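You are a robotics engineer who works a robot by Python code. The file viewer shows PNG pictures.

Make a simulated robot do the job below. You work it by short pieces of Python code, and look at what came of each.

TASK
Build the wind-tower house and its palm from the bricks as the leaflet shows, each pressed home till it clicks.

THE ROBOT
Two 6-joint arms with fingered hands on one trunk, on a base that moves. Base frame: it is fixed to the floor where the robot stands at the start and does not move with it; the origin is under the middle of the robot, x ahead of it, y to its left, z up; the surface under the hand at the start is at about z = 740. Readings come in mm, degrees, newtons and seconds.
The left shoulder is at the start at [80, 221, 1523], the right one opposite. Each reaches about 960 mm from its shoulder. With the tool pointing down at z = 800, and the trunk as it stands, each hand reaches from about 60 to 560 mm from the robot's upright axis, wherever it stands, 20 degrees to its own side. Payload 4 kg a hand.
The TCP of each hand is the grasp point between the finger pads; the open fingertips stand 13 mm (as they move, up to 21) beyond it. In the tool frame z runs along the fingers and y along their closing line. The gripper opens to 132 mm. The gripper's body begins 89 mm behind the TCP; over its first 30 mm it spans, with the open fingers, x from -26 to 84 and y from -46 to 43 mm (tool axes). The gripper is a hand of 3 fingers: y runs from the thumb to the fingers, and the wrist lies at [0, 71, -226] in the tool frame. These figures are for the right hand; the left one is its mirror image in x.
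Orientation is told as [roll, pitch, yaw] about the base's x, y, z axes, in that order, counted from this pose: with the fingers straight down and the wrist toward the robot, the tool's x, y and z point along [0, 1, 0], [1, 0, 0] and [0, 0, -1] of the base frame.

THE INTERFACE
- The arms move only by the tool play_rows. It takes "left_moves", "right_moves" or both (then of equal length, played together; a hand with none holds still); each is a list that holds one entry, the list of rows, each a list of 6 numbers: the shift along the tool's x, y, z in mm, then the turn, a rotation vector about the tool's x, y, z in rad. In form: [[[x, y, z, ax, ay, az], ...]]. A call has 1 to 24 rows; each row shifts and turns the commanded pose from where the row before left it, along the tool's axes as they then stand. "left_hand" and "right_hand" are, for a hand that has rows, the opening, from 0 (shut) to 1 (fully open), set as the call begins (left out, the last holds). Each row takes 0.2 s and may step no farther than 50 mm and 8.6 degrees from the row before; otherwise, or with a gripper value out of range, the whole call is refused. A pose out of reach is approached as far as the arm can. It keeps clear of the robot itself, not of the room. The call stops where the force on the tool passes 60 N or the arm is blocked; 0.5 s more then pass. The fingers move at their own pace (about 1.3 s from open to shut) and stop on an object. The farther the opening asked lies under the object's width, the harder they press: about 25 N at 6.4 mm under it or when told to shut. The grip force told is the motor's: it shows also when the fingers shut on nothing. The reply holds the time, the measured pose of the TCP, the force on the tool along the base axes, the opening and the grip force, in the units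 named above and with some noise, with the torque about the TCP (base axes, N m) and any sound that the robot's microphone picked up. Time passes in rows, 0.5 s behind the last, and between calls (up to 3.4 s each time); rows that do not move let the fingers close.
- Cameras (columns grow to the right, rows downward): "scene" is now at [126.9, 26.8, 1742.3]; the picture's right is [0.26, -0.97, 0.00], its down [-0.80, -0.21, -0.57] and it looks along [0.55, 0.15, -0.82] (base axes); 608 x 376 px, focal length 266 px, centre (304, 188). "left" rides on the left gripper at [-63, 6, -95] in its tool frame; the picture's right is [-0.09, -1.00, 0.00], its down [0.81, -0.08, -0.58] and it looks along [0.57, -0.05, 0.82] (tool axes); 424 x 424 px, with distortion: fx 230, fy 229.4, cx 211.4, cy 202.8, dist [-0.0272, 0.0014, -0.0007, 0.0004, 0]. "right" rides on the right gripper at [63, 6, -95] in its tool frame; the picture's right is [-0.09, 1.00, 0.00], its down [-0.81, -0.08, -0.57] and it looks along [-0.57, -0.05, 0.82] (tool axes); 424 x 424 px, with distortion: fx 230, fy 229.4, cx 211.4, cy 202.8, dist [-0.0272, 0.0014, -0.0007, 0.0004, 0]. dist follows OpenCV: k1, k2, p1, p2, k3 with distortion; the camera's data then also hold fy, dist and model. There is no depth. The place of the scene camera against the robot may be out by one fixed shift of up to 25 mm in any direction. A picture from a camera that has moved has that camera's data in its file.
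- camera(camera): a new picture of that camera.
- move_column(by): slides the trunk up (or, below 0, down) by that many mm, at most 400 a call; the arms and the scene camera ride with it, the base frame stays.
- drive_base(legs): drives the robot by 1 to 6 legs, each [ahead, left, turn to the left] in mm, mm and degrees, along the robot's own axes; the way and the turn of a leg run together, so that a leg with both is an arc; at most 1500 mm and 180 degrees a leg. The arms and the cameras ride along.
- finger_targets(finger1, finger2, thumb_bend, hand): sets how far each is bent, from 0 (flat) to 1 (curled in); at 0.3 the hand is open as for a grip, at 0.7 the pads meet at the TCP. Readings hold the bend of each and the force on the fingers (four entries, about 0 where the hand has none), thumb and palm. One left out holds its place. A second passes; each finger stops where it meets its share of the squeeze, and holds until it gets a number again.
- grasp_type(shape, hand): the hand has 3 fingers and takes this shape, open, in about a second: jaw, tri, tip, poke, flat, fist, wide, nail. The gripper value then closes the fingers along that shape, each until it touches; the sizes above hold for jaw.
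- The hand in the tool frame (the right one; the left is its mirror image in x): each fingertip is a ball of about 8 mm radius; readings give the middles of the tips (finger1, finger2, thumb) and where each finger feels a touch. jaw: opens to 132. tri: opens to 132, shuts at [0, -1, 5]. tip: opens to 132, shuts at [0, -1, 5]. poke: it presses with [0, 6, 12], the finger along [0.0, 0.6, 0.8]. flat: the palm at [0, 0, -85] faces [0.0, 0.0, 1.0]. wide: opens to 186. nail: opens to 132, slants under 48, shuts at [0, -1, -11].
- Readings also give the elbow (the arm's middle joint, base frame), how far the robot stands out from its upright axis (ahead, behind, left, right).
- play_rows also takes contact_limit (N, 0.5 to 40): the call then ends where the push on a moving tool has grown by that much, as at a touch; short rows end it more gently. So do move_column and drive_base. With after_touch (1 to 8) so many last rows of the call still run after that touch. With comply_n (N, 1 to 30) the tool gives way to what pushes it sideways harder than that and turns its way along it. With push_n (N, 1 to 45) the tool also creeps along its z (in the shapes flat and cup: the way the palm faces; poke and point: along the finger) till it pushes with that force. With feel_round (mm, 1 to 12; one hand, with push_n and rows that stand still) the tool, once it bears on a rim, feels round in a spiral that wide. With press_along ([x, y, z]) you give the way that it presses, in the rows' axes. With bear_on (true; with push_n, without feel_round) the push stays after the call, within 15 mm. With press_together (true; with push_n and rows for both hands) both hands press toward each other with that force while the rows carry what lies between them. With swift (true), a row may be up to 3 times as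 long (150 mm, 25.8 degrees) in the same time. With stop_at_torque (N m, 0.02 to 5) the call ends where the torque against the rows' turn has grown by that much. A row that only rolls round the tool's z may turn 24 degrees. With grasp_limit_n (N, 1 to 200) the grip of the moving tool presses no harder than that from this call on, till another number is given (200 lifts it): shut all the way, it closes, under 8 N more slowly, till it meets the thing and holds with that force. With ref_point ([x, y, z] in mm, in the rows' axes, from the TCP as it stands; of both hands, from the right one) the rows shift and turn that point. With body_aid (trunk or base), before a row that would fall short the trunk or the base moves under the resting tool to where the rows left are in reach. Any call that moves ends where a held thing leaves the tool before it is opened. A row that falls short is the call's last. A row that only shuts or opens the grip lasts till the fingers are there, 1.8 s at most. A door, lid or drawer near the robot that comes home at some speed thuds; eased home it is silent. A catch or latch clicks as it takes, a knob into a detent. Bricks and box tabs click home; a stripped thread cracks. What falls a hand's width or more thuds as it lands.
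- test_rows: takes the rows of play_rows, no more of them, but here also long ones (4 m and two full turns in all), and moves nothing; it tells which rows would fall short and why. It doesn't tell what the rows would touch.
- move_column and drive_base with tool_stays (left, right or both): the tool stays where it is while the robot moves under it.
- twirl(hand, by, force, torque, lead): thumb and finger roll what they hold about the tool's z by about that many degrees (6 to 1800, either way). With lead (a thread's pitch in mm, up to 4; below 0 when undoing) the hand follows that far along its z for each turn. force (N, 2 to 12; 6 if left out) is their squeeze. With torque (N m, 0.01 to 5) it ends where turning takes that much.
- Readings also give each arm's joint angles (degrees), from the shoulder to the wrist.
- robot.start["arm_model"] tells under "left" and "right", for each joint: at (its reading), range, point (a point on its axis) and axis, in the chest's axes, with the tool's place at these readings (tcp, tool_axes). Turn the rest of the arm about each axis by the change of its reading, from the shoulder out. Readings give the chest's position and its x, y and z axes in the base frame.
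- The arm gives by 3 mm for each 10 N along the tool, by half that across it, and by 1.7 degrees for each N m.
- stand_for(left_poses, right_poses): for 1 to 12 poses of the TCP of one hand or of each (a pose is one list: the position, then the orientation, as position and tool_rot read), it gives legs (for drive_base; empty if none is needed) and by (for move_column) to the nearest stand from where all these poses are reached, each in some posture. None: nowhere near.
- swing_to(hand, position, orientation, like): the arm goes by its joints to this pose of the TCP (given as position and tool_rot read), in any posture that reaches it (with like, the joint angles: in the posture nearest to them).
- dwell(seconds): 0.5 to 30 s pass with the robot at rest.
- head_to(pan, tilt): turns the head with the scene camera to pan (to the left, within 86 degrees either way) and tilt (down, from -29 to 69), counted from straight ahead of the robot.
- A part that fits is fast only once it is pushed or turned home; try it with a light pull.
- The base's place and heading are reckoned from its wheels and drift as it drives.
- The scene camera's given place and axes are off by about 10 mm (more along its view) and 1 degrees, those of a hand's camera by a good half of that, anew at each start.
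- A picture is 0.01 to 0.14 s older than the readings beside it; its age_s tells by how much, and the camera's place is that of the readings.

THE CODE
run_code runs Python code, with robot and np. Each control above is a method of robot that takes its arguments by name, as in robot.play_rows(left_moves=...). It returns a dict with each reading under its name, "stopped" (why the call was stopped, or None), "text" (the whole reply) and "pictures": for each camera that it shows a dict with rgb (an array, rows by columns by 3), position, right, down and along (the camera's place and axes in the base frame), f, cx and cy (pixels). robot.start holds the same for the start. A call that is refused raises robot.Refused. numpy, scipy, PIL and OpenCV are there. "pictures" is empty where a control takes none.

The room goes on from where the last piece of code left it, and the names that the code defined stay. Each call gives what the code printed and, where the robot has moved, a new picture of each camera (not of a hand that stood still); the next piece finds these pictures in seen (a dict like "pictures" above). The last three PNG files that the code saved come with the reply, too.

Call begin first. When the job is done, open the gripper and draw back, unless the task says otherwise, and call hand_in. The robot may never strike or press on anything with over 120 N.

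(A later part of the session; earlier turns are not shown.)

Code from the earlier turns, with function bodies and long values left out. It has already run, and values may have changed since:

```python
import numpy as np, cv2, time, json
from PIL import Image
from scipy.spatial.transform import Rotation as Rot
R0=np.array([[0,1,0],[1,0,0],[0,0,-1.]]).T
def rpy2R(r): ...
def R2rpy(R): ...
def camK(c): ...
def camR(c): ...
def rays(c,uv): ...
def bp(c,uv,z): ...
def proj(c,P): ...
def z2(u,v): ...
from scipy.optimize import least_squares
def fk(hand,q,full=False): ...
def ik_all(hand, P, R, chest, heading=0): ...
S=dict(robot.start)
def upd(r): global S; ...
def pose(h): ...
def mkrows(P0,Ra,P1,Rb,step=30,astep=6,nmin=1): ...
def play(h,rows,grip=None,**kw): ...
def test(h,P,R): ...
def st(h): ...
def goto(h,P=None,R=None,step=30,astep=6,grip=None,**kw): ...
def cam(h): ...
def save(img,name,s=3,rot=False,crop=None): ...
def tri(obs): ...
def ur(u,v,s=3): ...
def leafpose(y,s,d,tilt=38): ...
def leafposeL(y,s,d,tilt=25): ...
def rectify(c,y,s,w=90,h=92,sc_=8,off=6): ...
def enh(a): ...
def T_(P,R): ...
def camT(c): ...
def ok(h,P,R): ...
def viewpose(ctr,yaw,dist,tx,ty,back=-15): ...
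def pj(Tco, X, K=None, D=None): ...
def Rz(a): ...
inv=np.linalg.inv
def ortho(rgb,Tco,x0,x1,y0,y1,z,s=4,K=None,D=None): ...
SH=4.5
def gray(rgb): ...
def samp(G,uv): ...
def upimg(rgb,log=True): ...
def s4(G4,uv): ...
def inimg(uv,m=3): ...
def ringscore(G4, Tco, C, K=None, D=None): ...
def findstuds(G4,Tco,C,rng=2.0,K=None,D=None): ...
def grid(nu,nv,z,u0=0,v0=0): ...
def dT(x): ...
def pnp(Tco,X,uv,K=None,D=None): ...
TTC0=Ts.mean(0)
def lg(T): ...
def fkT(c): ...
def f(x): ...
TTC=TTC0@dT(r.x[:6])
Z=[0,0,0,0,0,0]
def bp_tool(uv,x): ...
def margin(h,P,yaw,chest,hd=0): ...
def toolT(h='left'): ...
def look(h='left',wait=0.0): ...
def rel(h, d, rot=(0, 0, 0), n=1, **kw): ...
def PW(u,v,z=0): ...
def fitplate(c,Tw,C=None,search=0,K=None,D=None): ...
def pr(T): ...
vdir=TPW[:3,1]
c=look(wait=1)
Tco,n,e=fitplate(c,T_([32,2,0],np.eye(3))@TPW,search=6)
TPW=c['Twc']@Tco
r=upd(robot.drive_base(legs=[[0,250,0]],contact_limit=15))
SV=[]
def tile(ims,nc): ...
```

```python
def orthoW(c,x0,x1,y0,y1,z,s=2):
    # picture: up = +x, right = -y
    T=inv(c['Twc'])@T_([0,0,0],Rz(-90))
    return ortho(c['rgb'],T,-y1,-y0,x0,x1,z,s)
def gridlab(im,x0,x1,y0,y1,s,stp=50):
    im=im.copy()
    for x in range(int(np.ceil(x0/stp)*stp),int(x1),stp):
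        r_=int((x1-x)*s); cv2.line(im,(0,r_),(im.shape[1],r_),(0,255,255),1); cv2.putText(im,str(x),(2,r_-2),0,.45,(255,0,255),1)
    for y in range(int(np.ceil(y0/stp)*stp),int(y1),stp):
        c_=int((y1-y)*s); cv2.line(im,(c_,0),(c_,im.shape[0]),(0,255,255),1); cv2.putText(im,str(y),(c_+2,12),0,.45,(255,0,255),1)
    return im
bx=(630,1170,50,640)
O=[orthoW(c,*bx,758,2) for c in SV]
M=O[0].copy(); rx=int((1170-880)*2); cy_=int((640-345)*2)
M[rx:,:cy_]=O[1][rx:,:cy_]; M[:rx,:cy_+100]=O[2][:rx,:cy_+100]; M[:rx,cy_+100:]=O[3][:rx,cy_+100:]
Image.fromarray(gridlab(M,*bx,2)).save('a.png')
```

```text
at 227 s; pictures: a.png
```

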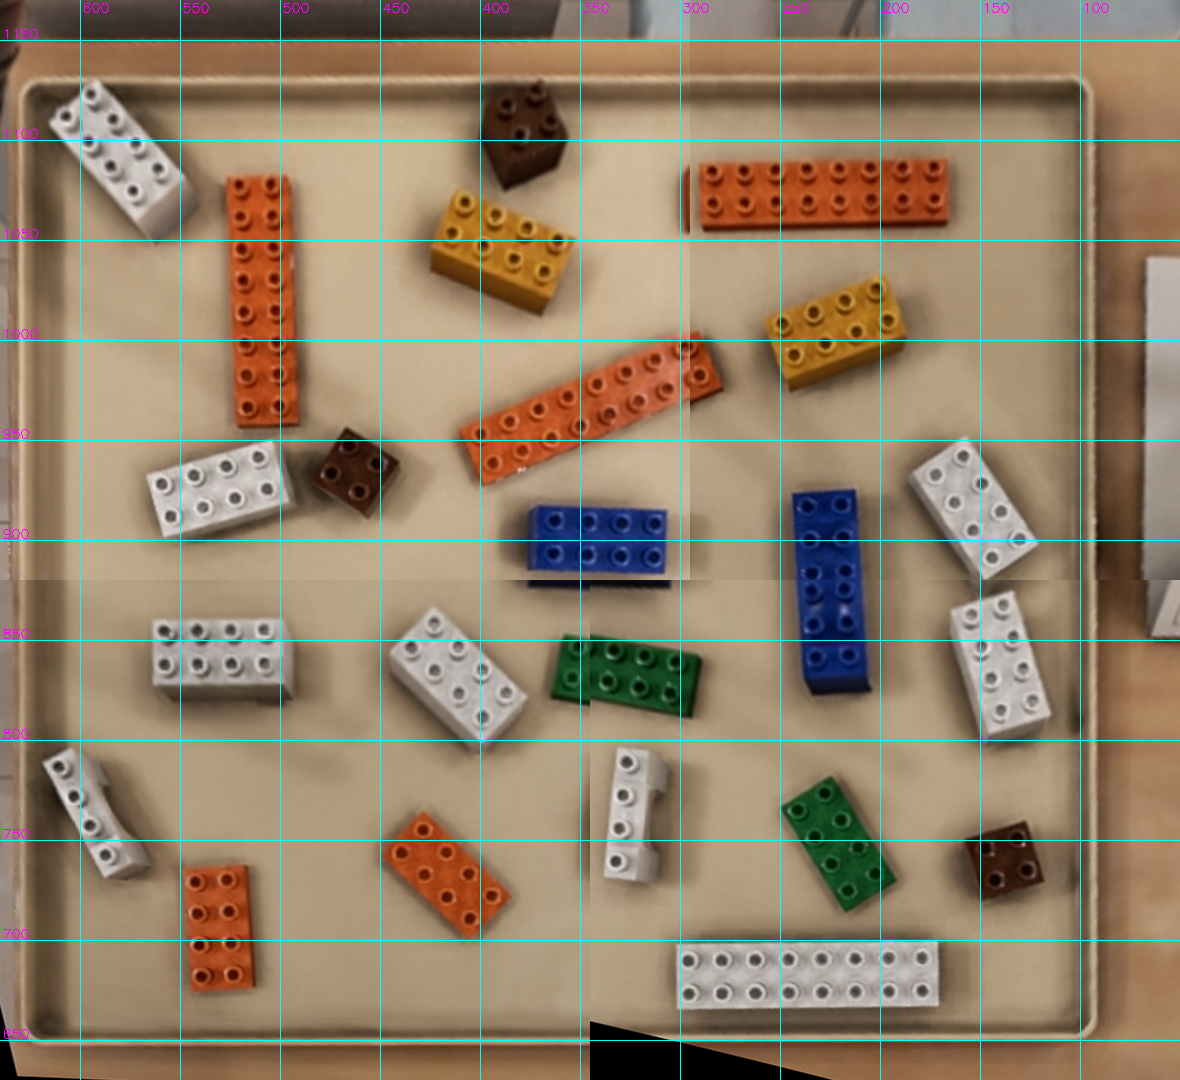

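```python
BH=19.2; PH=6.4; SH=4.5
TY=dict(W8=(8,2,BH),W4=(4,2,BH),B4=(4,2,BH),BA=(6,2,BH),O8=(8,2,PH),O4=(4,2,PH),G4=(4,2,PH),Y4=(4,2,BH),A4=(4,1,BH),N2=(2,2,BH))
INV=dict(W8=(682.5,236.5,90.7),W4a=(837,140,15),W4b=(916,151,34),W4c=(834,411,45),W4d=(843,533,90),W4e=(926,533,-74),W4f=(1093,580,42),B4=(901,338,88),BA=(880,226,3),
 O8a=(1024,511,2),O8b=(970,345,-67),O8c=(1080,228,-89),O4a=(706,533,3),O4b=(734,417,46),G4a=(837,329,82),G4b=(749,221,32),Y4a=(1049,388,67.5),Y4b=(1007,222,-69),A4a=(764,327,-6),A4b=(763,597,28),N2a=(740,137,17),N2b=(935,463,57),N2c=(1108,376,26))
def ty(n): return TY[n[:2]]
def bstuds(n):
    a,b,h=ty(n); return grid(a,b,h+SH,-a/2,-b/2)
def occl_box(P,cp,lo,hi,eps=0.3):
    d=cp-P; lo=np.array(lo)+eps; hi=np.array(hi)-eps
    with np.errstate(all='ignore'):
        t1=(lo-P)/d; t2=(hi-P)/d
    tn=np.nanmax(np.minimum(t1,t2),-1); tf=np.nanmin(np.maximum(t1,t2),-1)
    return (tf>np.maximum(tn,0))&(tn<1)
def occl_studs(P,cp,C,r=5.4):
    # C: stud top centres
    d=cp-P; out=np.zeros(len(P),bool)
    for f_ in (0,.25,.5,.75,1.1):
        z=C[:,2]-SH+f_*SH; t=(z[None]-P[:,2:3])/d[:,2:3]
        xy=P[:,None,:2]+t[...,None]*d[:,None,:2]
        out|=((np.linalg.norm(xy-C[None,:,:2],axis=-1)<r)&(t>-1e-6)).any(1)
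    return out
def bedges(n,cp,bottom=True):
    # samples: P, tangent, outward normal, kind (0 box,1 inner,2 outer)
    a,b,h=ty(n); L=a*8-.1; W=b*8-.1; C=bstuds(n); P=[];Tn=[];N=[];Kd=[]
    def line(p,q,nrm,stp=1.5):
        p=np.array(p,float);q=np.array(q,float);l=np.linalg.norm(q-p);t=(q-p)/l
        for s in np.arange(1.5,l-1.4,stp): P.append(p+t*s);Tn.append(t);N.append(np.array(nrm,float));Kd.append(0)
    cs=[(-L,-W),(L,-W),(L,W),(-L,W)]; ns=[(0,-1,0),(1,0,0),(0,1,0),(-1,0,0)]
    vis=[(cp-np.r_[cs[i],0])@np.array(ns[i]) for i in range(4)]; H=max(cp[2],1)
    for i in range(4):
        p,q=cs[i],cs[(i+1)%4]
        if not (0<vis[i]/H*h<1.2): line(np.r_[p,h],np.r_[q,h],ns[i])
        if vis[i]/H*h>1.2:
            if bottom:
                if n[:2] in('BA','A4') and i in(0,2):
                    t=np.sign(q[0]-p[0]); line(np.r_[p,0],[p[0]+15*t,p[1],0],ns[i]); line([q[0]-15*t,q[1],0],np.r_[q,0],ns[i])
                else: line(np.r_[p,0],np.r_[q,0],ns[i])
        if (vis[i]/H*h>2 or vis[i-1]/H*h>2): line(np.r_[p,0],np.r_[p,h],(np.array(ns[i])+ns[i-1]))
    P=np.array(P); keep=~occl_studs(P,cp,C)|(P[:,2]<h-1e-3)
    P=list(P[keep]);Tn=list(np.array(Tn)[keep]);N=list(np.array(N)[keep]);Kd=list(np.array(Kd)[keep])
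    th=np.linspace(0,2*np.pi,16,endpoint=False)
    for c_ in C:
        vd=(cp-c_)/ (cp-c_)[2]
        for t in th:
            e=np.array([np.cos(t),np.sin(t),0]); tt=np.array([-e[1],e[0],0])
            P.append(c_+2.95*e);Tn.append(tt);N.append(e);Kd.append(1)
            P.append(c_+4.7*e);Tn.append(tt);N.append(e);Kd.append(2)
    return np.array(P),np.array(Tn),np.array(N),np.array(Kd)
def prep(c):
    if 'C4' not in c:
        A=np.sqrt(c['rgb'].astype(np.float32)+4)
        c['C4']=cv2.resize(A,None,fx=4,fy=4,interpolation=cv2.INTER_CUBIC)
    return c['C4']
def sc4(C4,uv):
    sh=uv.shape[:-1]; m=(uv.reshape(-1,2)*4+1.5).astype(np.float32); n=len(m); w=1000; pad=(-n)%w
    m=np.vstack([m,np.zeros((pad,2),np.float32)]).reshape(-1,w,2)
    return cv2.remap(C4,m[...,0],m[...,1],cv2.INTER_LINEAR,borderMode=cv2.BORDER_REPLICATE).reshape(-1,3)[:n].reshape(*sh,3)
def imnorm(Tco,P,Tn,N,K=None,D=None):
    uv=pj(Tco,P,K,D); t=pj(Tco,P+.1*Tn,K,D)-uv; t/=np.linalg.norm(t,axis=-1,keepdims=True)+1e-9
    nn=np.stack([t[...,1],-t[...,0]],-1); sg=np.sign(((pj(Tco,P+.1*N,K,D)-uv)*nn).sum(-1)); sg[sg==0]=1
    return uv,nn*sg[...,None]
def estrength(dC,Kd):
    mag=np.linalg.norm(dC,axis=-1); s=dC.sum(-1)/1.732
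    k=Kd.reshape(Kd.shape+(1,)*(mag.ndim-Kd.ndim)) if mag.shape[0]==len(Kd) else Kd
    return np.where(k==0,mag,np.where(k==1,np.maximum(s,0),np.maximum(-s,0)))
def coarse(c,n,Tco,rng=(6,6,0),arng=5,stp=1.0,astp=2.0,mask=None):
    C4=prep(c); P,Tn,N,Kd=bedges(n,inv(Tco)[:3,3]); 
    if mask is not None: k=~mask(Tco,P); P,Tn,N,Kd=P[k],Tn[k],N[k],Kd[k]
    k=np.arange(len(P))%3!=2; P,Tn,N,Kd=P[k],Tn[k],N[k],Kd[k]
    ax=[np.arange(-r_,r_+.01,stp) if r_ else [0] for r_ in rng]; O=np.array(np.meshgrid(*ax)).reshape(3,-1).T; best=(-1,None)
    w=np.where(Kd==0,1.,np.where(Kd==1,1.,.5))
    for a in (np.arange(-arng,arng+.01,astp) if arng else [0]):
        T=Tco@T_([0,0,0],Rz(a)); uv0,nn=imnorm(T,P,Tn,N); uv=pj(T,P[:,None,:]+O[None])
        dC=sc4(C4,uv+nn[:,None]*1.1)-sc4(C4,uv-nn[:,None]*1.1)
        s=(np.tanh(estrength(dC,Kd)/2.0)*w[:,None]*inimg(uv)).sum(0)/w.sum(); k=s.argmax()
        if s[k]>best[0]: best=(s[k],T@T_(O[k],np.eye(3)))
    return best[1],best[0]
def measure(c,n,Tco,R_,mask=None,nu=np.zeros(3),bottom=True):
    C4=prep(c); P,Tn,N,Kd=bedges(n,inv(Tco)[:3,3],bottom)
    k=inimg(pj(Tco,P),4)
    if mask is not None: k&=~mask(Tco,P)
    P,Tn,N,Kd=P[k],Tn[k],N[k],Kd[k]
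    uv,nn=imnorm(Tco,P+N*nu[Kd][:,None],Tn,N); d=np.arange(-R_-.5,R_+.51,.125)
    I=sc4(C4,uv[:,None]+nn[:,None]*d[None,:,None]); I=I**2
    dC=(I[:,8:]-I[:,:-8])/np.sqrt(I.mean((1,2)))[:,None,None]/2; dm=d[4:-4]; E=estrength(dC,Kd)
    Ew=E*np.exp(-.5*(dm/R_)**2); j=Ew.argmax(1); ii=np.arange(len(P))
    for _ in range(6):
        jl=np.clip(j-1,0,len(dm)-1); jr=np.clip(j+1,0,len(dm)-1)
        j=np.where(E[ii,jr]>E[ii,j],jr,np.where(E[ii,jl]>E[ii,j],jl,j))
    g=(j>0)&(j<len(dm)-1); m=E[ii,j]
    Wn=np.maximum(E-0.6*m[:,None],0)*(np.abs(dm[None]-dm[j][:,None])<1.2); off=(Wn*dm).sum(1)/(Wn.sum(1)+1e-9)
    w=np.tanh(m/1.2)*g*(m>0.25)*np.where(Kd==2,.6,1)
    return P,N,Kd,uv+nn*off[:,None],nn,w
def fitbrick(cs,n,Tw,dof=(0,1,2,3,4,5),mask=None,Rs=(2.5,1.6,1.2,1.0),frames=None,prior=None,bottom=True):
    # cs: pictures; frames: camera pose for each in the frame of Tw
    if isinstance(cs,dict): cs=[cs]
    frames=[c['Twc'] for c in cs] if frames is None else frames
    nu=np.zeros(3); dof=list(dof); T0=Tw.copy()
    for R_ in Rs:
        M=[measure(c,n,inv(F)@Tw,R_,mask,nu,bottom) for c,F in zip(cs,frames)]
        def f(x):
            y=np.zeros(6); y[dof]=x[:len(dof)]; T=Tw@dT(y); nv=x[len(dof):]
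            out=[((pj(inv(F)@T,P+N*nv[Kd][:,None])-uv)*nn).sum(1)*w for (P,N,Kd,uv,nn,w),F in zip(M,frames)]
            out.append(nv*3)
            if prior is not None: out.append(lg(inv(T0)@T)*np.array(prior))
            return np.concatenate(out)
        r=least_squares(f,np.r_[np.zeros(len(dof)),nu],loss='cauchy',f_scale=0.2*R_,x_scale=np.r_[np.array([1,1,1,.02,.02,.02])[dof],1,1,1])
        y=np.zeros(6); y[dof]=r.x[:len(dof)]; Tw=Tw@dT(y); nu=r.x[len(dof):]
    w=np.concatenate([m[5] for m in M]); e=r.fun[:len(w)][w>.1]/w[w>.1]
    return Tw,dict(n=int((w>.1).sum()),N=len(w),mad=round(float(np.median(np.abs(e))*1.48),2),inl=round(float((np.abs(e)<.4).sum()/len(w)),2),nu=nu.round(2).tolist())
def overlay(c,items,s=4,box=None,pad=14):
    im=cv2.resize(c['rgb'],None,fx=s,fy=s,interpolation=cv2.INTER_CUBIC); al=[]
    for n,Tco in items:
        P,Tn,N,Kd=bedges(n,inv(Tco)[:3,3]); k=(Kd==0)|((Kd==1)); uv=pj(Tco,P[k]); al.append(uv)
        for q in uv: cv2.circle(im,tuple(int(round(a)) for a in ((q+.5)*s-.5)*4),4,(255,0,255),-1,cv2.LINE_AA,2)
    if box is None:
        al=np.vstack(al); box=np.clip(np.r_[al.min(0)-pad,al.max(0)+pad],0,424).astype(int)
    return im[box[1]*s:box[3]*s,box[0]*s:box[2]*s]
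def fit_to(im,w,h):
    f_=min(w/im.shape[1],h/im.shape[0]); a=cv2.resize(im,None,fx=f_,fy=f_,interpolation=cv2.INTER_AREA); o=np.zeros((h,w,3),np.uint8); o[:a.shape[0],:a.shape[1]]=a[:h,:w]; return o
ZT=743.; BR={}; ims=[]; t=time.time()
for n,(x,y,a) in INV.items():
    c=SV[0] if (x<890 and y<345) else SV[1] if x<890 else SV[2] if y>295 else SV[3]
    Tco,s_=coarse(c,n,inv(c['Twc'])@T_([x,y,ZT],Rz(a)),arng=4)
    Tw,q=fitbrick(c,n,c['Twc']@Tco,dof=(0,1,2,5)); BR[n]=Tw
    print(n,pr(Tw),round(s_,2),q); ims.append(fit_to(overlay(c,[(n,inv(c['Twc'])@Tw)],s=5,pad=6),300,260))
print(time.time()-t); Image.fromarray(tile(ims,5)).save('a.png')
```

```text
W8 [683.29 235.04 744.64   0.     0.    90.7 ] 0.88 {'n': 631, 'N': 636, 'mad': 0.13, 'inl': 0.98, 'nu': [0.01, -0.19, -0.1]}
W4a [836.15 140.52 744.38   0.     0.    17.03] 0.86 {'n': 438, 'N': 466, 'mad': 0.13, 'inl': 0.88, 'nu': [-0.03, -0.29, 0.16]}
W4b [915.35 154.11 745.13   0.     0.    34.08] 0.87 {'n': 432, 'N': 441, 'mad': 0.13, 'inl': 0.96, 'nu': [-0.1, -0.19, 0.01]}
W4c [830.23 411.53 744.37   0.     0.    45.83] 0.83 {'n': 461, 'N': 472, 'mad': 0.16, 'inl': 0.9, 'nu': [-0.1, -0.2, 0.25]}
W4d [841.35 529.07 744.05   0.     0.    90.64] 0.82 {'n': 433, 'N': 456, 'mad': 0.15, 'inl': 0.89, 'nu': [-0.07, -0.33, 0.24]}
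W4e [924.94 529.14 744.5    0.     0.   -74.19] 0.87 {'n': 443, 'N': 472, 'mad': 0.14, 'inl': 0.88, 'nu': [-0.06, -0.18, 0.0]}
W4f [1089.94  578.19  744.8     0.      0.     42.02] 0.85 {'n': 422, 'N': 448, 'mad': 0.21, 'inl': 0.78, 'nu': [0.14, -0.63, 0.39]}
B4 [899.84 341.8  744.69   0.     0.    88.13] 0.93 {'n': 376, 'N': 379, 'mad': 0.15, 'inl': 0.96, 'nu': [-0.22, -0.17, 0.03]}
BA [876.43 224.65 744.95   0.     0.     3.86] 0.86 {'n': 555, 'N': 596, 'mad': 0.19, 'inl': 0.87, 'nu': [-0.19, -0.3, 0.31]}
O8a [1024.    511.36  744.57    0.      0.      2.15] 0.85 {'n': 776, 'N': 820, 'mad': 0.16, 'inl': 0.91, 'nu': [-0.1, -0.26, 0.18]}
O8b [968.54 344.94 744.79   0.     0.   -66.88] 0.79 {'n': 613, 'N': 648, 'mad': 0.12, 'inl': 0.91, 'nu': [-0.2, -0.24, 0.11]}
O8c [1079.66  228.61  744.86    0.      0.    -88.8 ] 0.86 {'n': 723, 'N': 769, 'mad': 0.16, 'inl': 0.92, 'nu': [-0.2, -0.38, 0.33]}
O4a [705.98 534.38 744.3    0.     0.     3.77] 0.9 {'n': 419, 'N': 425, 'mad': 0.13, 'inl': 0.96, 'nu': [-0.15, -0.13, -0.05]}
O4b [733.28 416.77 744.07   0.     0.    46.16] 0.88 {'n': 337, 'N': 337, 'mad': 0.13, 'inl': 0.98, 'nu': [-0.17, -0.12, 0.02]}
G4a [837.29 328.69 744.57   0.     0.    79.29] 0.92 {'n': 374, 'N': 435, 'mad': 0.15, 'inl': 0.83, 'nu': [-0.21, -0.17, 0.18]}
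G4b [749.7  222.6  744.25   0.     0.    32.02] 0.94 {'n': 317, 'N': 317, 'mad': 0.14, 'inl': 0.97, 'nu': [-0.27, -0.1, 0.0]}
Y4a [1044.95  389.59  744.53    0.      0.     67.4 ] 0.88 {'n': 412, 'N': 421, 'mad': 0.14, 'inl': 0.97, 'nu': [-0.14, -0.36, 0.24]}
Y4b [1004.04  222.4   744.75    0.      0.    -69.67] 0.87 {'n': 408, 'N': 415, 'mad': 0.12, 'inl': 0.97, 'nu': [-0.19, -0.18, 0.07]}
A4a [762.19 323.85 743.97  -0.     0.    -6.09] 0.81 {'n': 219, 'N': 244, 'mad': 0.2, 'inl': 0.76, 'nu': [0.02, -0.23, 0.12]}
A4b [762.66 592.83 743.92   0.     0.    28.04] 0.81 {'n': 257, 'N': 281, 'mad': 0.22, 'inl': 0.75, 'nu': [0.06, -0.3, 0.13]}
N2a [739.44 138.46 743.52   0.     0.    17.24] 0.89 {'n': 223, 'N': 230, 'mad': 0.16, 'inl': 0.93, 'nu': [-0.22, -0.06, 0.04]}
N2b [933.56 462.   744.9    0.     0.    56.68] 0.93 {'n': 229, 'N': 230, 'mad': 0.22, 'inl': 0.92, 'nu': [-0.23, -0.08, 0.06]}
N2c [1105.62  378.04  743.51    0.      0.     24.62] 0.79 {'n': 232, 'N': 263, 'mad': 0.13, 'inl': 0.75, 'nu': [-0.21, -0.57, 0.25]}
8.41051197052002
at 227 s; pictures: a.png
```

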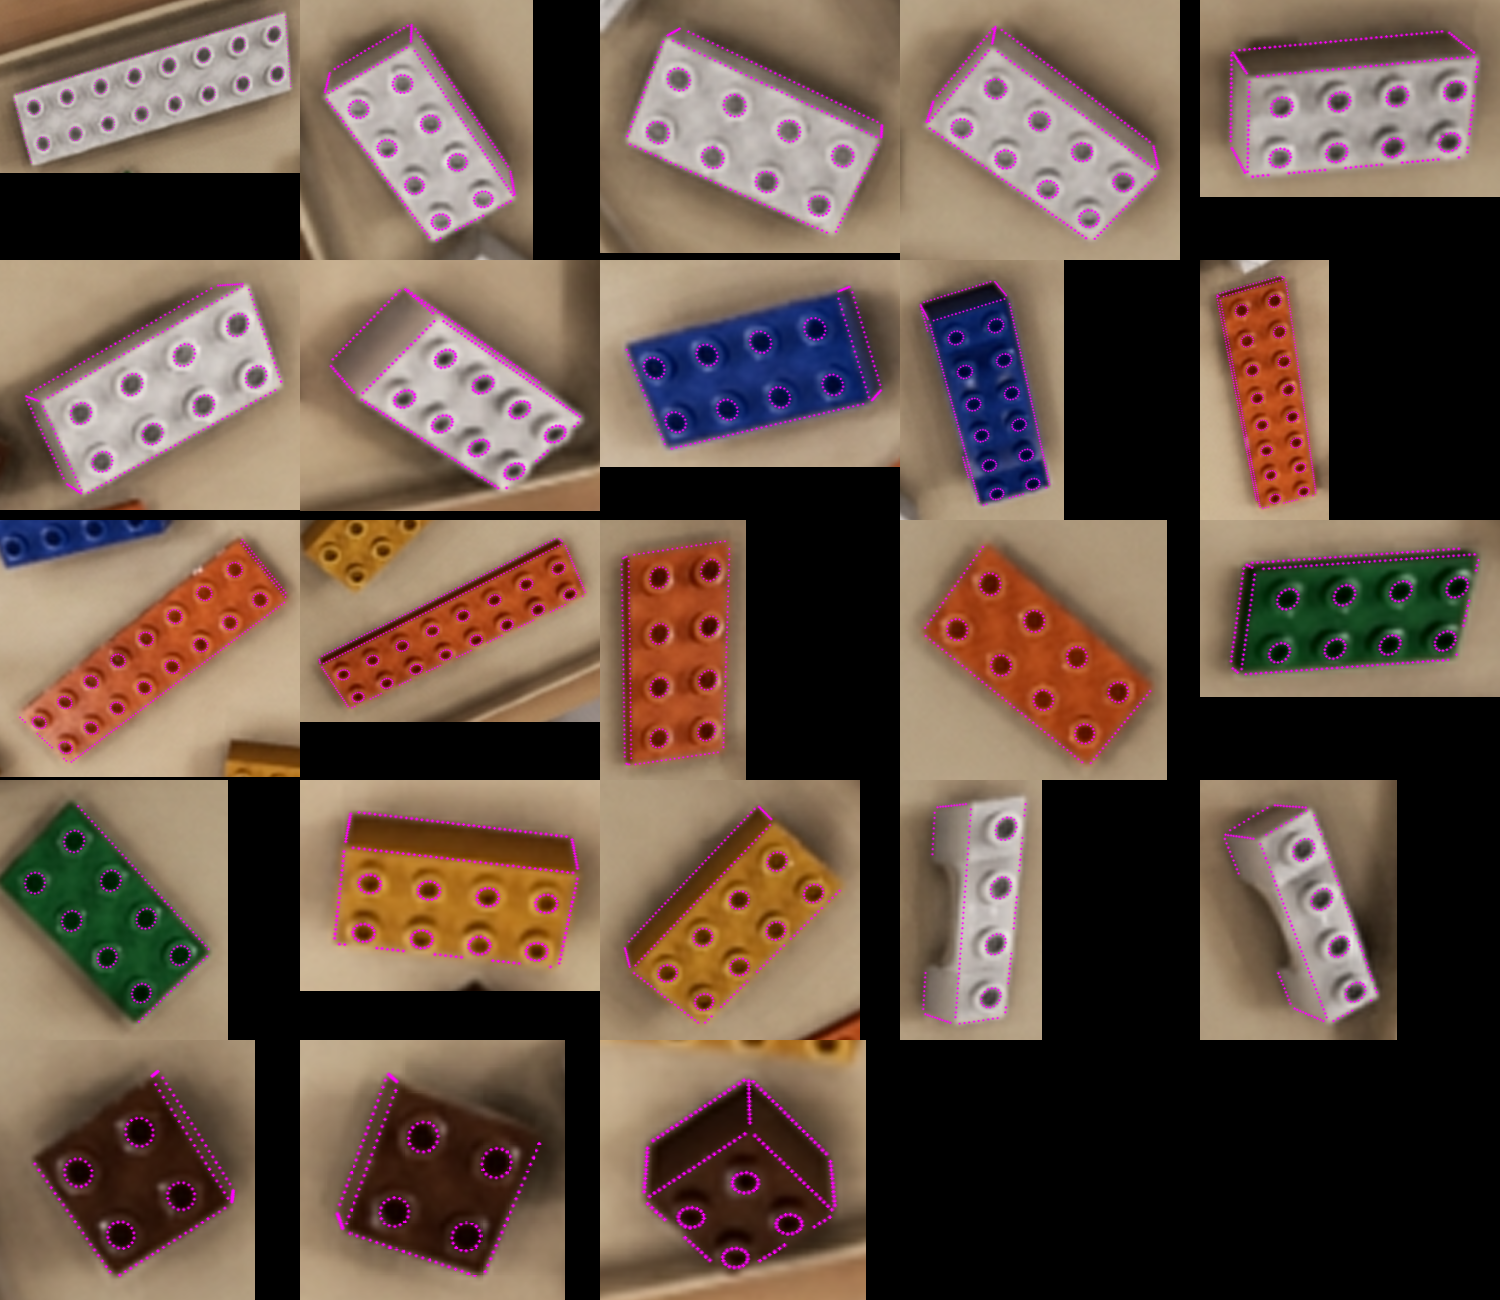

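```python
ims=[]
for z in (750,756,762):
    ims.append(np.hstack([gridlab(orthoW(c,630,710,270,400,z,5),630,710,270,400,5,10) for c in SV[:2]]))
Image.fromarray(np.vstack(ims)).save('a.png')
print([c['Twc'][:3,3] for c in SV])
ims=[]
for z in (750,756,762):
    ims.append(np.hstack([gridlab(orthoW(c,1080,1160,250,380,z,5),1080,1160,250,380,5,10) for c in (SV[1],SV[2])]))
Image.fromarray(np.vstack(ims)).save('b.png')
```

```text
[array([ 708.299,  175.47 , 1011.357]), array([ 709.621,  426.578, 1010.475]), array([ 878.695,  434.492, 1013.411]), array([ 883.368,  217.597, 1010.317])]
at 227 s; pictures: a.png, b.png
```

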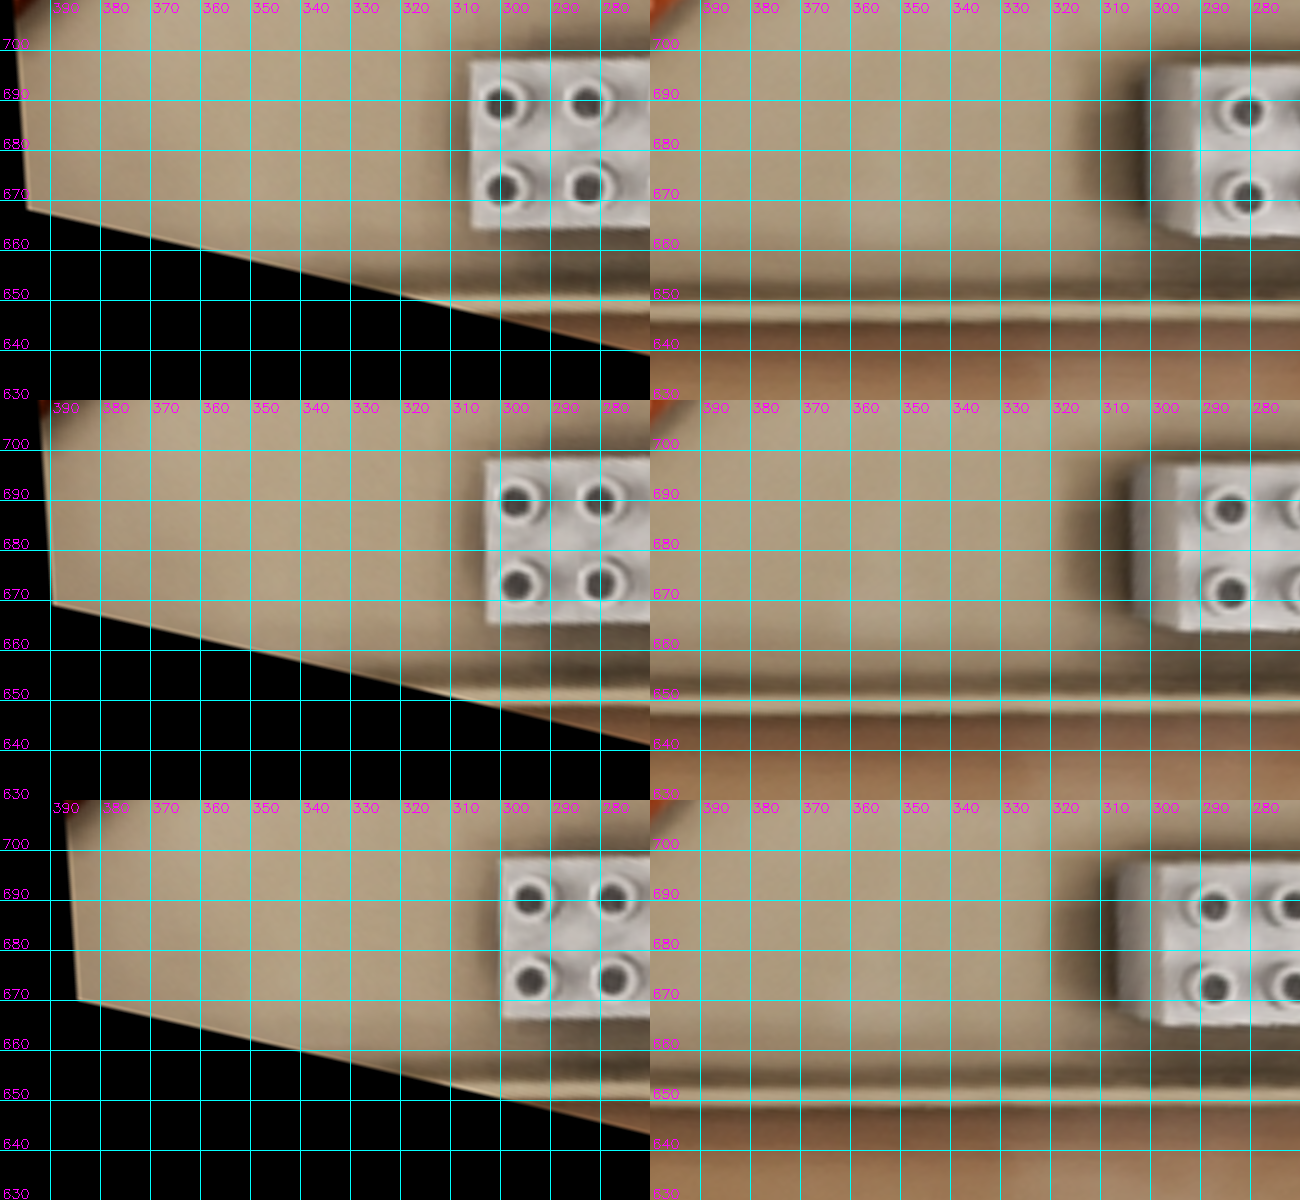

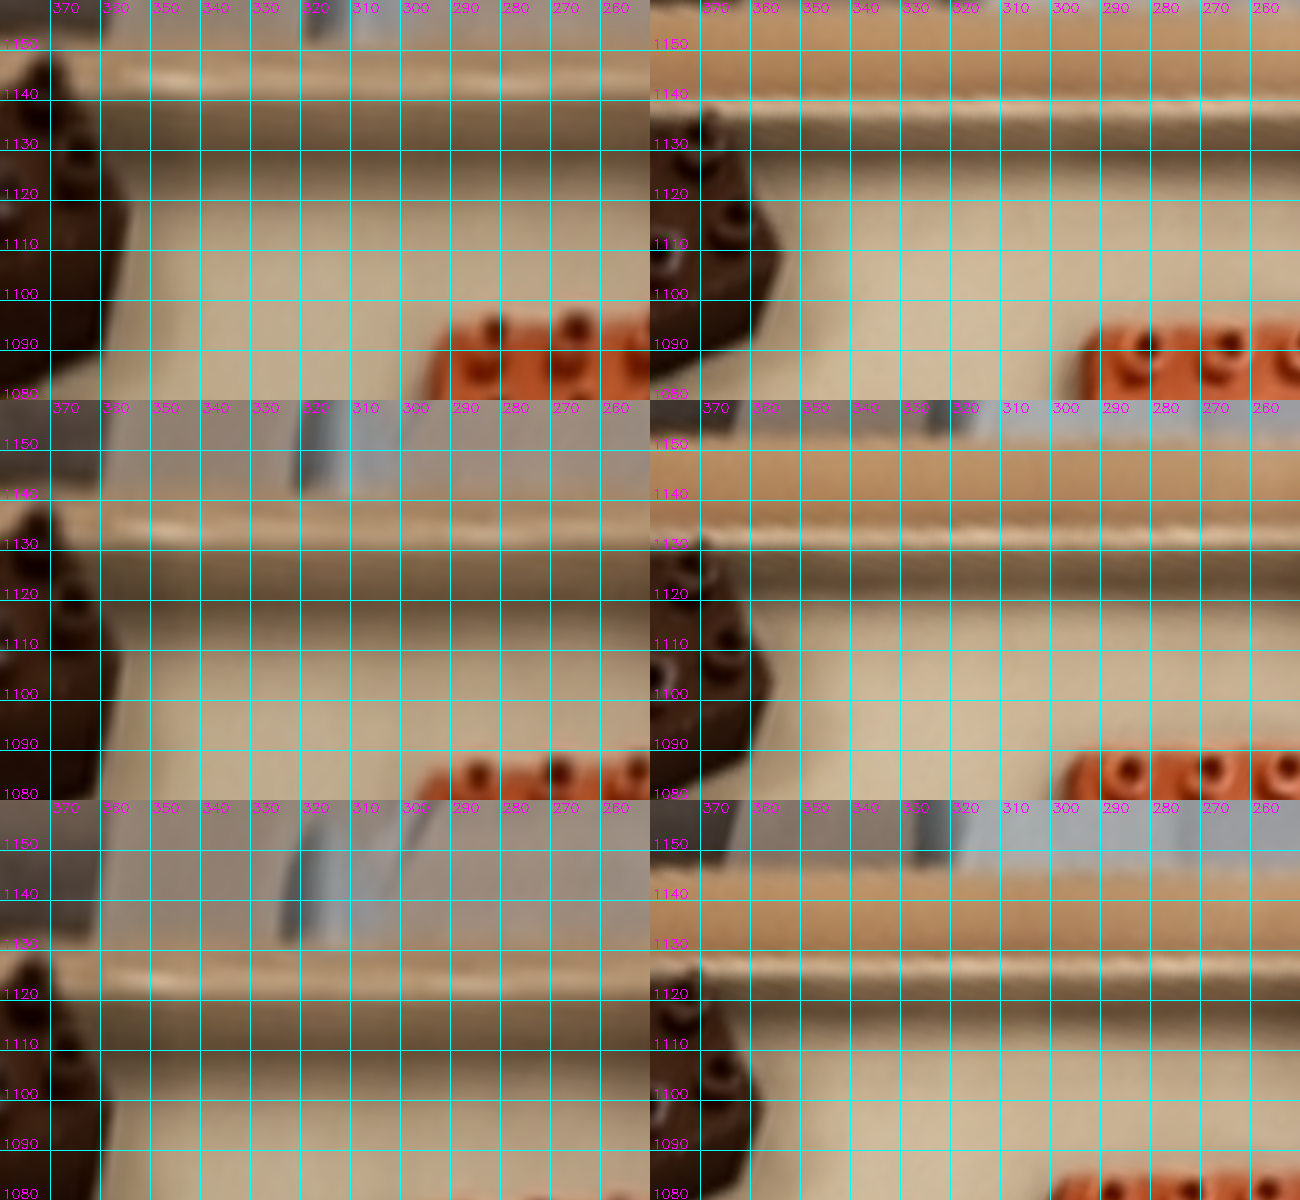

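```python
print(bp_tool([(243/3,517/3)],-12),bp_tool([(183/3,545/3),(127/3,710/3)],-21),bp_tool([(1060/3,645/3),(1082/3,705/3),(1105/3,790/3)],0),bp_tool([(1170/3,835/3)],-11))
goto('left',[760,230,920],[0,0,-120])
L=[]
for g in (1,.9,.82,.76,.70,.6):
    play('left',[Z],grip=g); t=np.array(S['left_fingertips']); L.append(np.r_[g,S['left_grip_width'],t.ravel(),S['left_bend']])
print(np.array(L).round(2))
print(margin('left',[683,235,765],90.7,S['chest position']),margin('left',[683,235,860],90.7,S['chest position']),margin('left',PW(64,112,20),105.6,S['chest position']),margin('left',PW(64,112,150),105.6,S['chest position']))
```

```text
[[-12.     72.936   4.903]] [[-21.     67.568 -19.482]
 [-21.     56.831 -49.982]] [[  0.    -74.975   3.658]
 [  0.    -69.928 -13.387]
 [  0.    -63.131 -32.133]] [[-11.    -55.874 -48.715]]
[[   1.    185.5   -12.2   100.6   -11.4    11.5   101.2   -12.5    -0.4  -103.1   -15.      0.03    0.02    0.13]
 [   0.9   167.3   -12.     91.3    -6.     12.8    92.5    -6.1     0.2   -93.6    -8.2     0.14    0.14    0.31]
 [   0.82  153.5   -11.8    84.1    -1.2    12.3    83.9    -0.5    -0.2   -83.7    -2.      0.21    0.21    0.31]
 [   0.76  139.5   -11.9    77.8     2.8    12.1    77.5     3.2    -0.8   -80.2     2.6     0.26    0.26    0.3 ]
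 [   0.7   130.9   -12.1    74.5     4.9    12.1    73.3     5.3     0.3   -74.9     3.9     0.3     0.31    0.3 ]
 [   0.6   112.7   -12.1    62.9     5.5    12.     62.9     5.6    -0.2   -64.      4.3     0.37    0.37    0.36]]
(21, [12, 1, 84, 39, -94, 78]) (9, [12, 0, 101, 41, -106, 89]) (47, [-32, 15, 67, 32, -54, 125]) (35, [-32, 13, 90, 27, -74, 137])
at 236 s; pictures: scene, left
```

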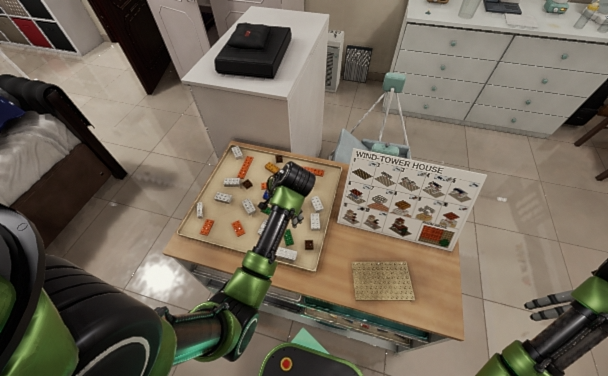

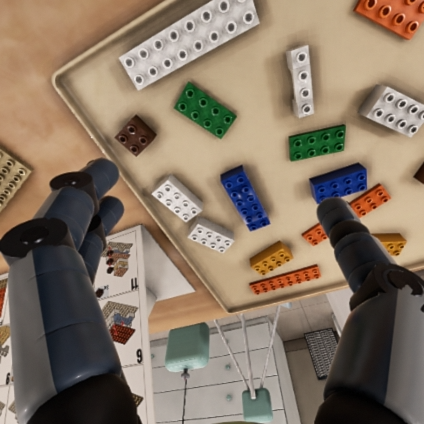

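```python
def fcaps(w=None,tips=None):
    # finger capsules in the tool frame
    if tips is None: tips=[[-12,w/2+8,5],[12,w/2+8,5],[0,-w/2-8.5,4]]
    out=[]
    for i,t in enumerate(np.array(tips,float)):
        y=abs(t[1]); a=(y-24.5)/(74-24.5)
        if i<2: d=np.array([t[0],38.7+a*28.9,t[2]-20-a*4.5]); p_=np.array([t[0],48.2+a*8.6,-45-a*5])
        else: d=np.array([0,-(35+a*35),t[2]-22+a*5]); p_=np.array([0,-(42.8+a*13),-47-a*2])
        out+= [(t,d,8.5),(d,p_,10.5),(p_,np.array([t[0],np.sign(t[1])*30,-95]),13)]
    return out
def capspts(caps,n=9): 
    return np.vstack([np.c_[a+np.linspace(0,1,n)[:,None]*(b-a),np.full(n,r)] for a,b,r in caps])
def fingermask(tips,extra=1.5):
    Sp=capspts(fcaps(tips=tips)); Q=(inv(TTC)@np.c_[Sp[:,:3],np.ones(len(Sp))].T).T[:,:3]; rad=Sp[:,3]+extra
    def m(Tco,P):
        X=P@Tco[:3,:3].T+Tco[:3,3]; L=np.linalg.norm(X,axis=1); d=X/L[:,None]
        t=np.clip(d@Q.T,0,L[:,None]); D2=(Q**2).sum(1)[None]-2*t*(d@Q.T)+t**2
        return (D2<rad[None]**2).any(1)
    return m
def boxdist(Pw,T,a,b,h):
    q=(Pw-T[:3,3])@T[:3,:3]; d=np.maximum(np.abs(q-[0,0,h/2])-[a,b,h/2],0); return np.linalg.norm(d,axis=1)
ZT=744.4; TRAY=dict(x0=652.5,x1=1128,y0=96,y1=626)
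def clearance(Tt,w,skip,others=None,rim=True):
    Sp=capspts(fcaps(w)); Pw=Sp[:,:3]@Tt[:3,:3].T+Tt[:3,3]; out=[]
    for n,T in (BR if others is None else others).items():
        if n==skip: continue
        a,b,h=ty(n); d=np.minimum(boxdist(Pw,T,a*8,b*8,h),boxdist(Pw,T,a*8-3.3,b*8-3.3,h+SH))-Sp[:,3]; out.append((round(float(d.min()),1),n))
    if rim:
        dxy=np.minimum.reduce([Pw[:,0]-TRAY['x0'],TRAY['x1']-Pw[:,0],Pw[:,1]-TRAY['y0'],TRAY['y1']-Pw[:,1]]); dxy=np.maximum(np.abs(dxy+2)-2,0)
        out.append((round(float((np.hypot(dxy,np.maximum(Pw[:,2]-758.5,0))-Sp[:,3]).min()),1),'rim'))
    return sorted(out)[:2]
def graspT(Tb,mode,flip,h,off=0):
    # tool pose for a brick pose; mode 'w' closes across the width, 'e' across the ends; h: tip centres above the brick's bottom
    yaw=(90 if mode=='w' else 0)+180*flip
    R=Rz(yaw)@R0
    return Tb@T_(np.array([0,0,h+4.7])+R[:,0]*off,R)
def yawof(T): return R2rpy(T[:3,:3])[2]
def gw(n,mode): a,b,h=ty(n); return (b if mode=='w' else a)*16.
def gval(w): return float(np.clip(w/(186. if S['left_shape']=='wide' else 132.),0,1))
def shape(s):
    if S['left_shape']!=s: upd(robot.grasp_type(shape=s,hand='left'))
def heading(): return S['robot x, y, heading'][2]
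def swing(P,yaw):
    sol=[a for a in ik_all('left',P,rpy2R([0,0,yaw]),S['chest position'],heading()) if a[0][4]<0]
    q=sol[0][0]; like=[q[0],q[1],0,q[2],q[3],q[4],q[5]]
    return upd(robot.swing_to(hand='left',position=[float(x) for x in P],orientation=[0,0,float(yaw)],like=[float(x) for x in like]))
def tmove(dTt,n=1,step=30,astep=6,**kw):
    # move by a transform given in the tool frame
    return play('left',mkrows(np.zeros(3),np.eye(3),dTt[:3,3],dTt[:3,:3],step,astep,n),**kw)
def tz(d): return T_([0,0,d],np.eye(3))
def up(T,d): return tz(d)@T
def look(h='left',wait=0.0):
    if wait: upd(robot.dwell(seconds=wait))
    c=cam(h); Tt=toolT(h); c['tool']=Tt; c['tips']=S[h+'_fingertips']
    if h=='left':
        Tc=camT(c)@inv(TTC0); d=lg(inv(Tt)@Tc); d[3:]=np.radians(d[3:]); c['toolm']=Tt@dT(d*0.35); c['Twc']=c['toolm']@TTC
        c['fm']=fingermask(c['tips'])
    return c
def refit(c,n,search=3,dof=(0,1,2,5)):
    Tco=inv(c['Twc'])@BR[n]
    if search: Tco,s_=coarse(c,n,Tco,rng=(search,search,0),arng=2 if search<5 else 6,mask=c['fm'])
    Tw,q=fitbrick(c,n,c['Twc']@Tco,dof=dof,mask=c['fm']); return Tw,q
G=graspT(BR['W8'],'e',0,15); print(pr(G),yawof(G),clearance(G,142,'W8'))
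play('left',[Z],grip=gval(142))
r=swing(up(G,110)[:3,3],yawof(G)); st('left')
goto('left',up(G,45)[:3,3],G[:3,:3]); c=look(wait=.5); Tw,q=refit(c,'W8'); print(pr(Tw),q); st('left')
Image.fromarray(overlay(c,[('W8',inv(c['Twc'])@Tw)],s=3,box=(0,0,424,424))).save('a.png')
```

```text
[ 683.29  235.04  764.34 -180.      0.   -179.3 ] 90.70067878970013 [(9.3, 'rim'), (27.1, 'A4a')]
left P [682.2, 234.9, 874.5] rot [-0.1, 0.1, 90.6] F [0.6, -0.1, 0.8] w 142.0 gf 0.0 q [12, 0, 0, 104, 42, -108, 90] stop None
[683.35 235.2  744.01   0.     0.    90.65] {'n': 746, 'N': 798, 'mad': 0.21, 'inl': 0.88, 'nu': [-0.05, -0.08, -0.07]}
left P [682.9, 235.6, 810.3] rot [-0.1, 0.2, 90.6] F [-0.2, 0.2, -0.2] w 142.0 gf 0.1 q [12, -1, 0, 94, 40, -100, 83] stop None
at 243 s; pictures: scene, left, a.png
```

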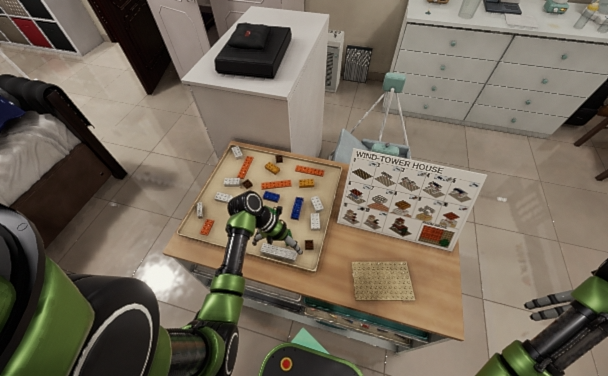

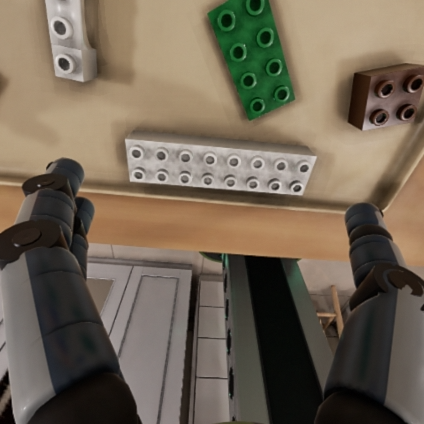

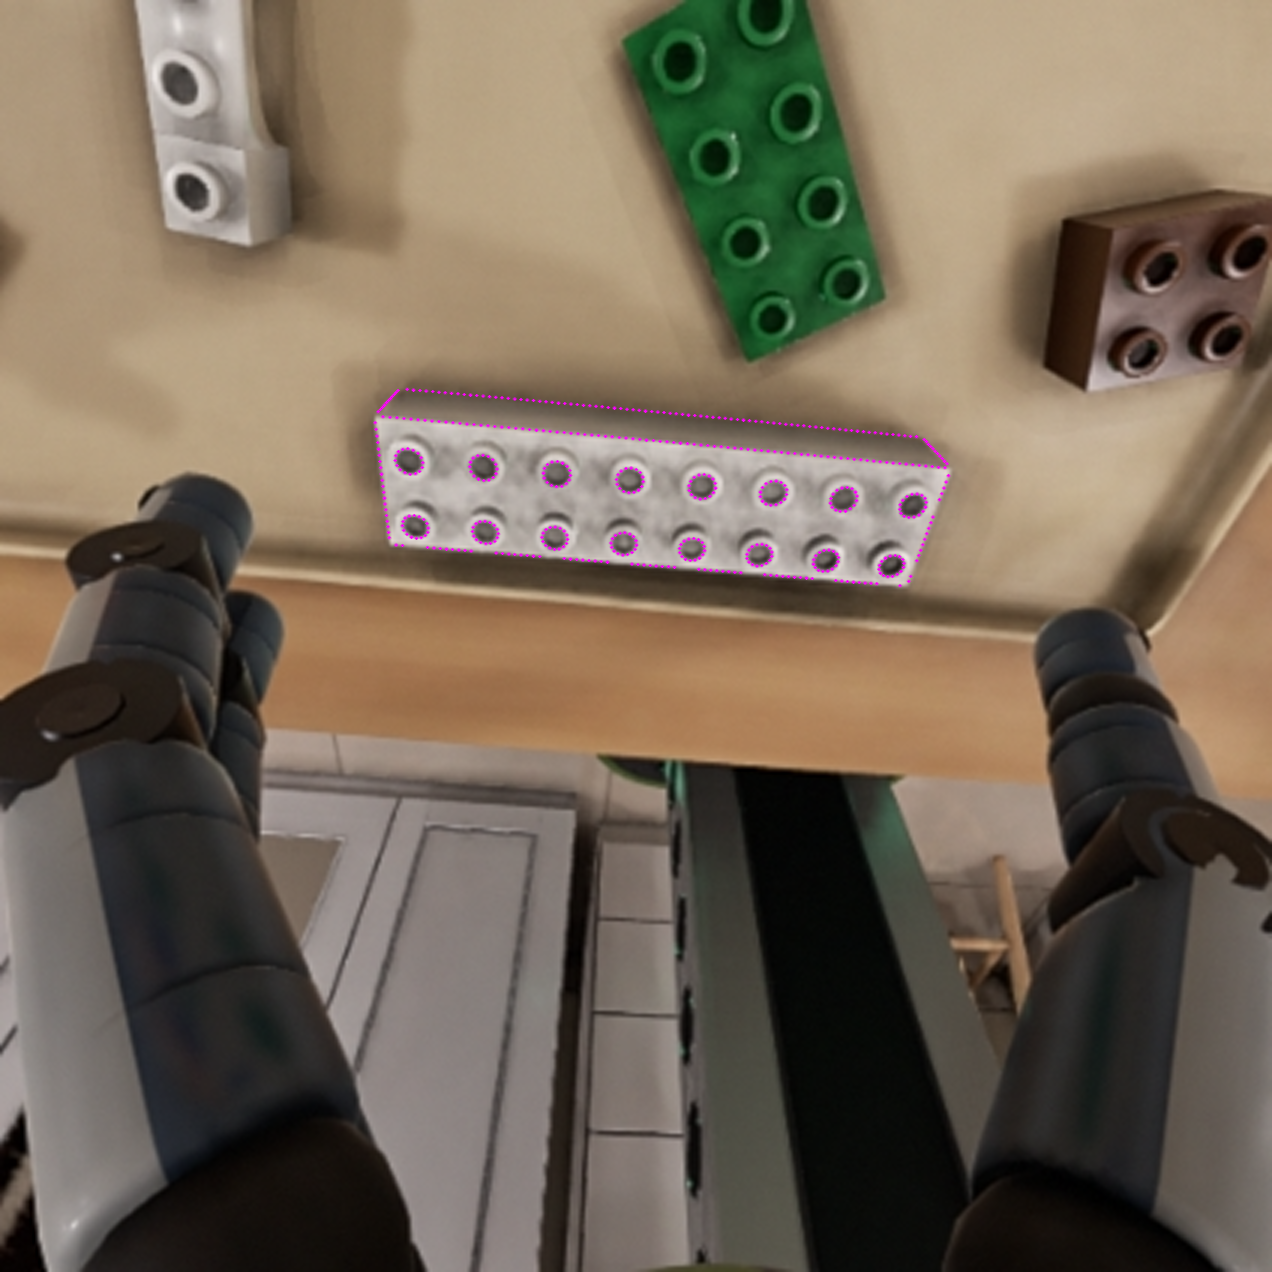

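```python
BR['W8']=Tw
def relb(c,n='W8'):
    Tw,q=refit(c,n,search=0,dof=(0,1,2,3,4,5)); return inv(c['toolm'])@Tw
b0=relb(look(wait=.5)); cum=np.eye(4)
for d in ([0,0,0,0,0,0],[.5,0,0,0,0,0],[.5,0,0,0,0,0],[-.5,0,0,0,0,0],[-.5,0,0,0,0,0],[0,.3,0,0,0,0],[0,.3,0,0,0,0],[0,-.6,0,0,0,0],[0,0,1,0,0,0],[0,0,0,0,0,.005],[0,0,0,0,0,-.005],[0,0,10,0,0,0],[0,0,-10,0,0,0]):
    play('left',[d]); cum=cum@dT(np.array(d,float)); b=relb(look()); b2=relb(look(wait=.7))
    print(lg(cum).round(2),'meas',lg(b0@inv(b)).round(2),lg(b0@inv(b2)).round(2),S['left_position'])
```

```text
[0. 0. 0. 0. 0. 0.] meas [-0.05  0.02 -0.01 -0.    0.03 -0.01] [-0.04  0.   -0.02 -0.01 -0.   -0.  ] [682.9, 235.6, 810.4]
[0.5 0.  0.  0.  0.  0. ] meas [-0.05 -0.01 -0.01 -0.02  0.01  0.  ] [-0.01 -0.02 -0.01 -0.03 -0.04  0.01] [682.9, 235.6, 810.4]
[1. 0. 0. 0. 0. 0.] meas [-0.03 -0.01 -0.02 -0.02 -0.02  0.01] [-0.05 -0.01 -0.01 -0.02  0.02  0.  ] [682.9, 235.6, 810.4]
[0.5 0.  0.  0.  0.  0. ] meas [-0.78 -0.25  0.38 -0.03 -0.08  0.01] [-0.95 -0.31  0.42 -0.04 -0.02  0.01] [683.3, 235.4, 810.5]
[0. 0. 0. 0. 0. 0.] meas [-1.77 -0.57 -0.05 -0.06  0.01  0.01] [-1.84 -0.6  -0.04 -0.03  0.05 -0.01] [684.3, 234.7, 811.4]
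[0.  0.3 0.  0.  0.  0. ] meas [-2.2  -0.02  0.36  0.01 -0.14 -0.02] [-2.33  0.07  0.5  -0.08 -0.12  0.02] [684.2, 235.0, 810.4]
[0.  0.6 0.  0.  0.  0. ] meas [-1.11  0.25  0.21  0.01 -0.01  0.  ] [-0.96  0.23  0.04 -0.06 -0.07  0.03] [683.4, 236.0, 810.5]
[0. 0. 0. 0. 0. 0.] meas [-1.75  0.02  0.49 -0.07 -0.05  0.03] [-1.94 -0.04  0.57 -0.07  0.05  0.01] [685.1, 234.8, 810.3]
[0. 0. 1. 0. 0. 0.] meas [-1.85 -0.01  0.65 -0.07  0.01  0.02] [-1.45  0.4   1.16 -0.05  0.02  0.  ] [685.5, 236.7, 808.5]
[0.   0.   1.   0.   0.   0.29] meas [-1.43  0.39  1.16 -0.06 -0.02 -0.  ] [-1.53  0.37  1.16 -0.08  0.05  0.01] [685.6, 236.6, 808.5]
[0. 0. 1. 0. 0. 0.] meas [-1.41 -0.14  1.62 -0.07  0.02  0.01] [-1.33 -0.14  1.64 -0.05 -0.01  0.01] [685.4, 234.8, 808.5]
[ 0.  0. 11.  0.  0.  0.] meas [-2.09  0.69 12.56 -0.03 -0.08 -0.03] [-1.92  0.62 12.6  -0.07 -0.08 -0.  ] [685.1, 235.8, 797.1]
[0. 0. 1. 0. 0. 0.] meas [-0.25 -0.47  2.57 -0.11 -0.04  0.03] [-0.58 -0.57  2.42 -0.04 -0.04  0.01] [682.8, 234.2, 807.0]
at 258 s; pictures: scene
```

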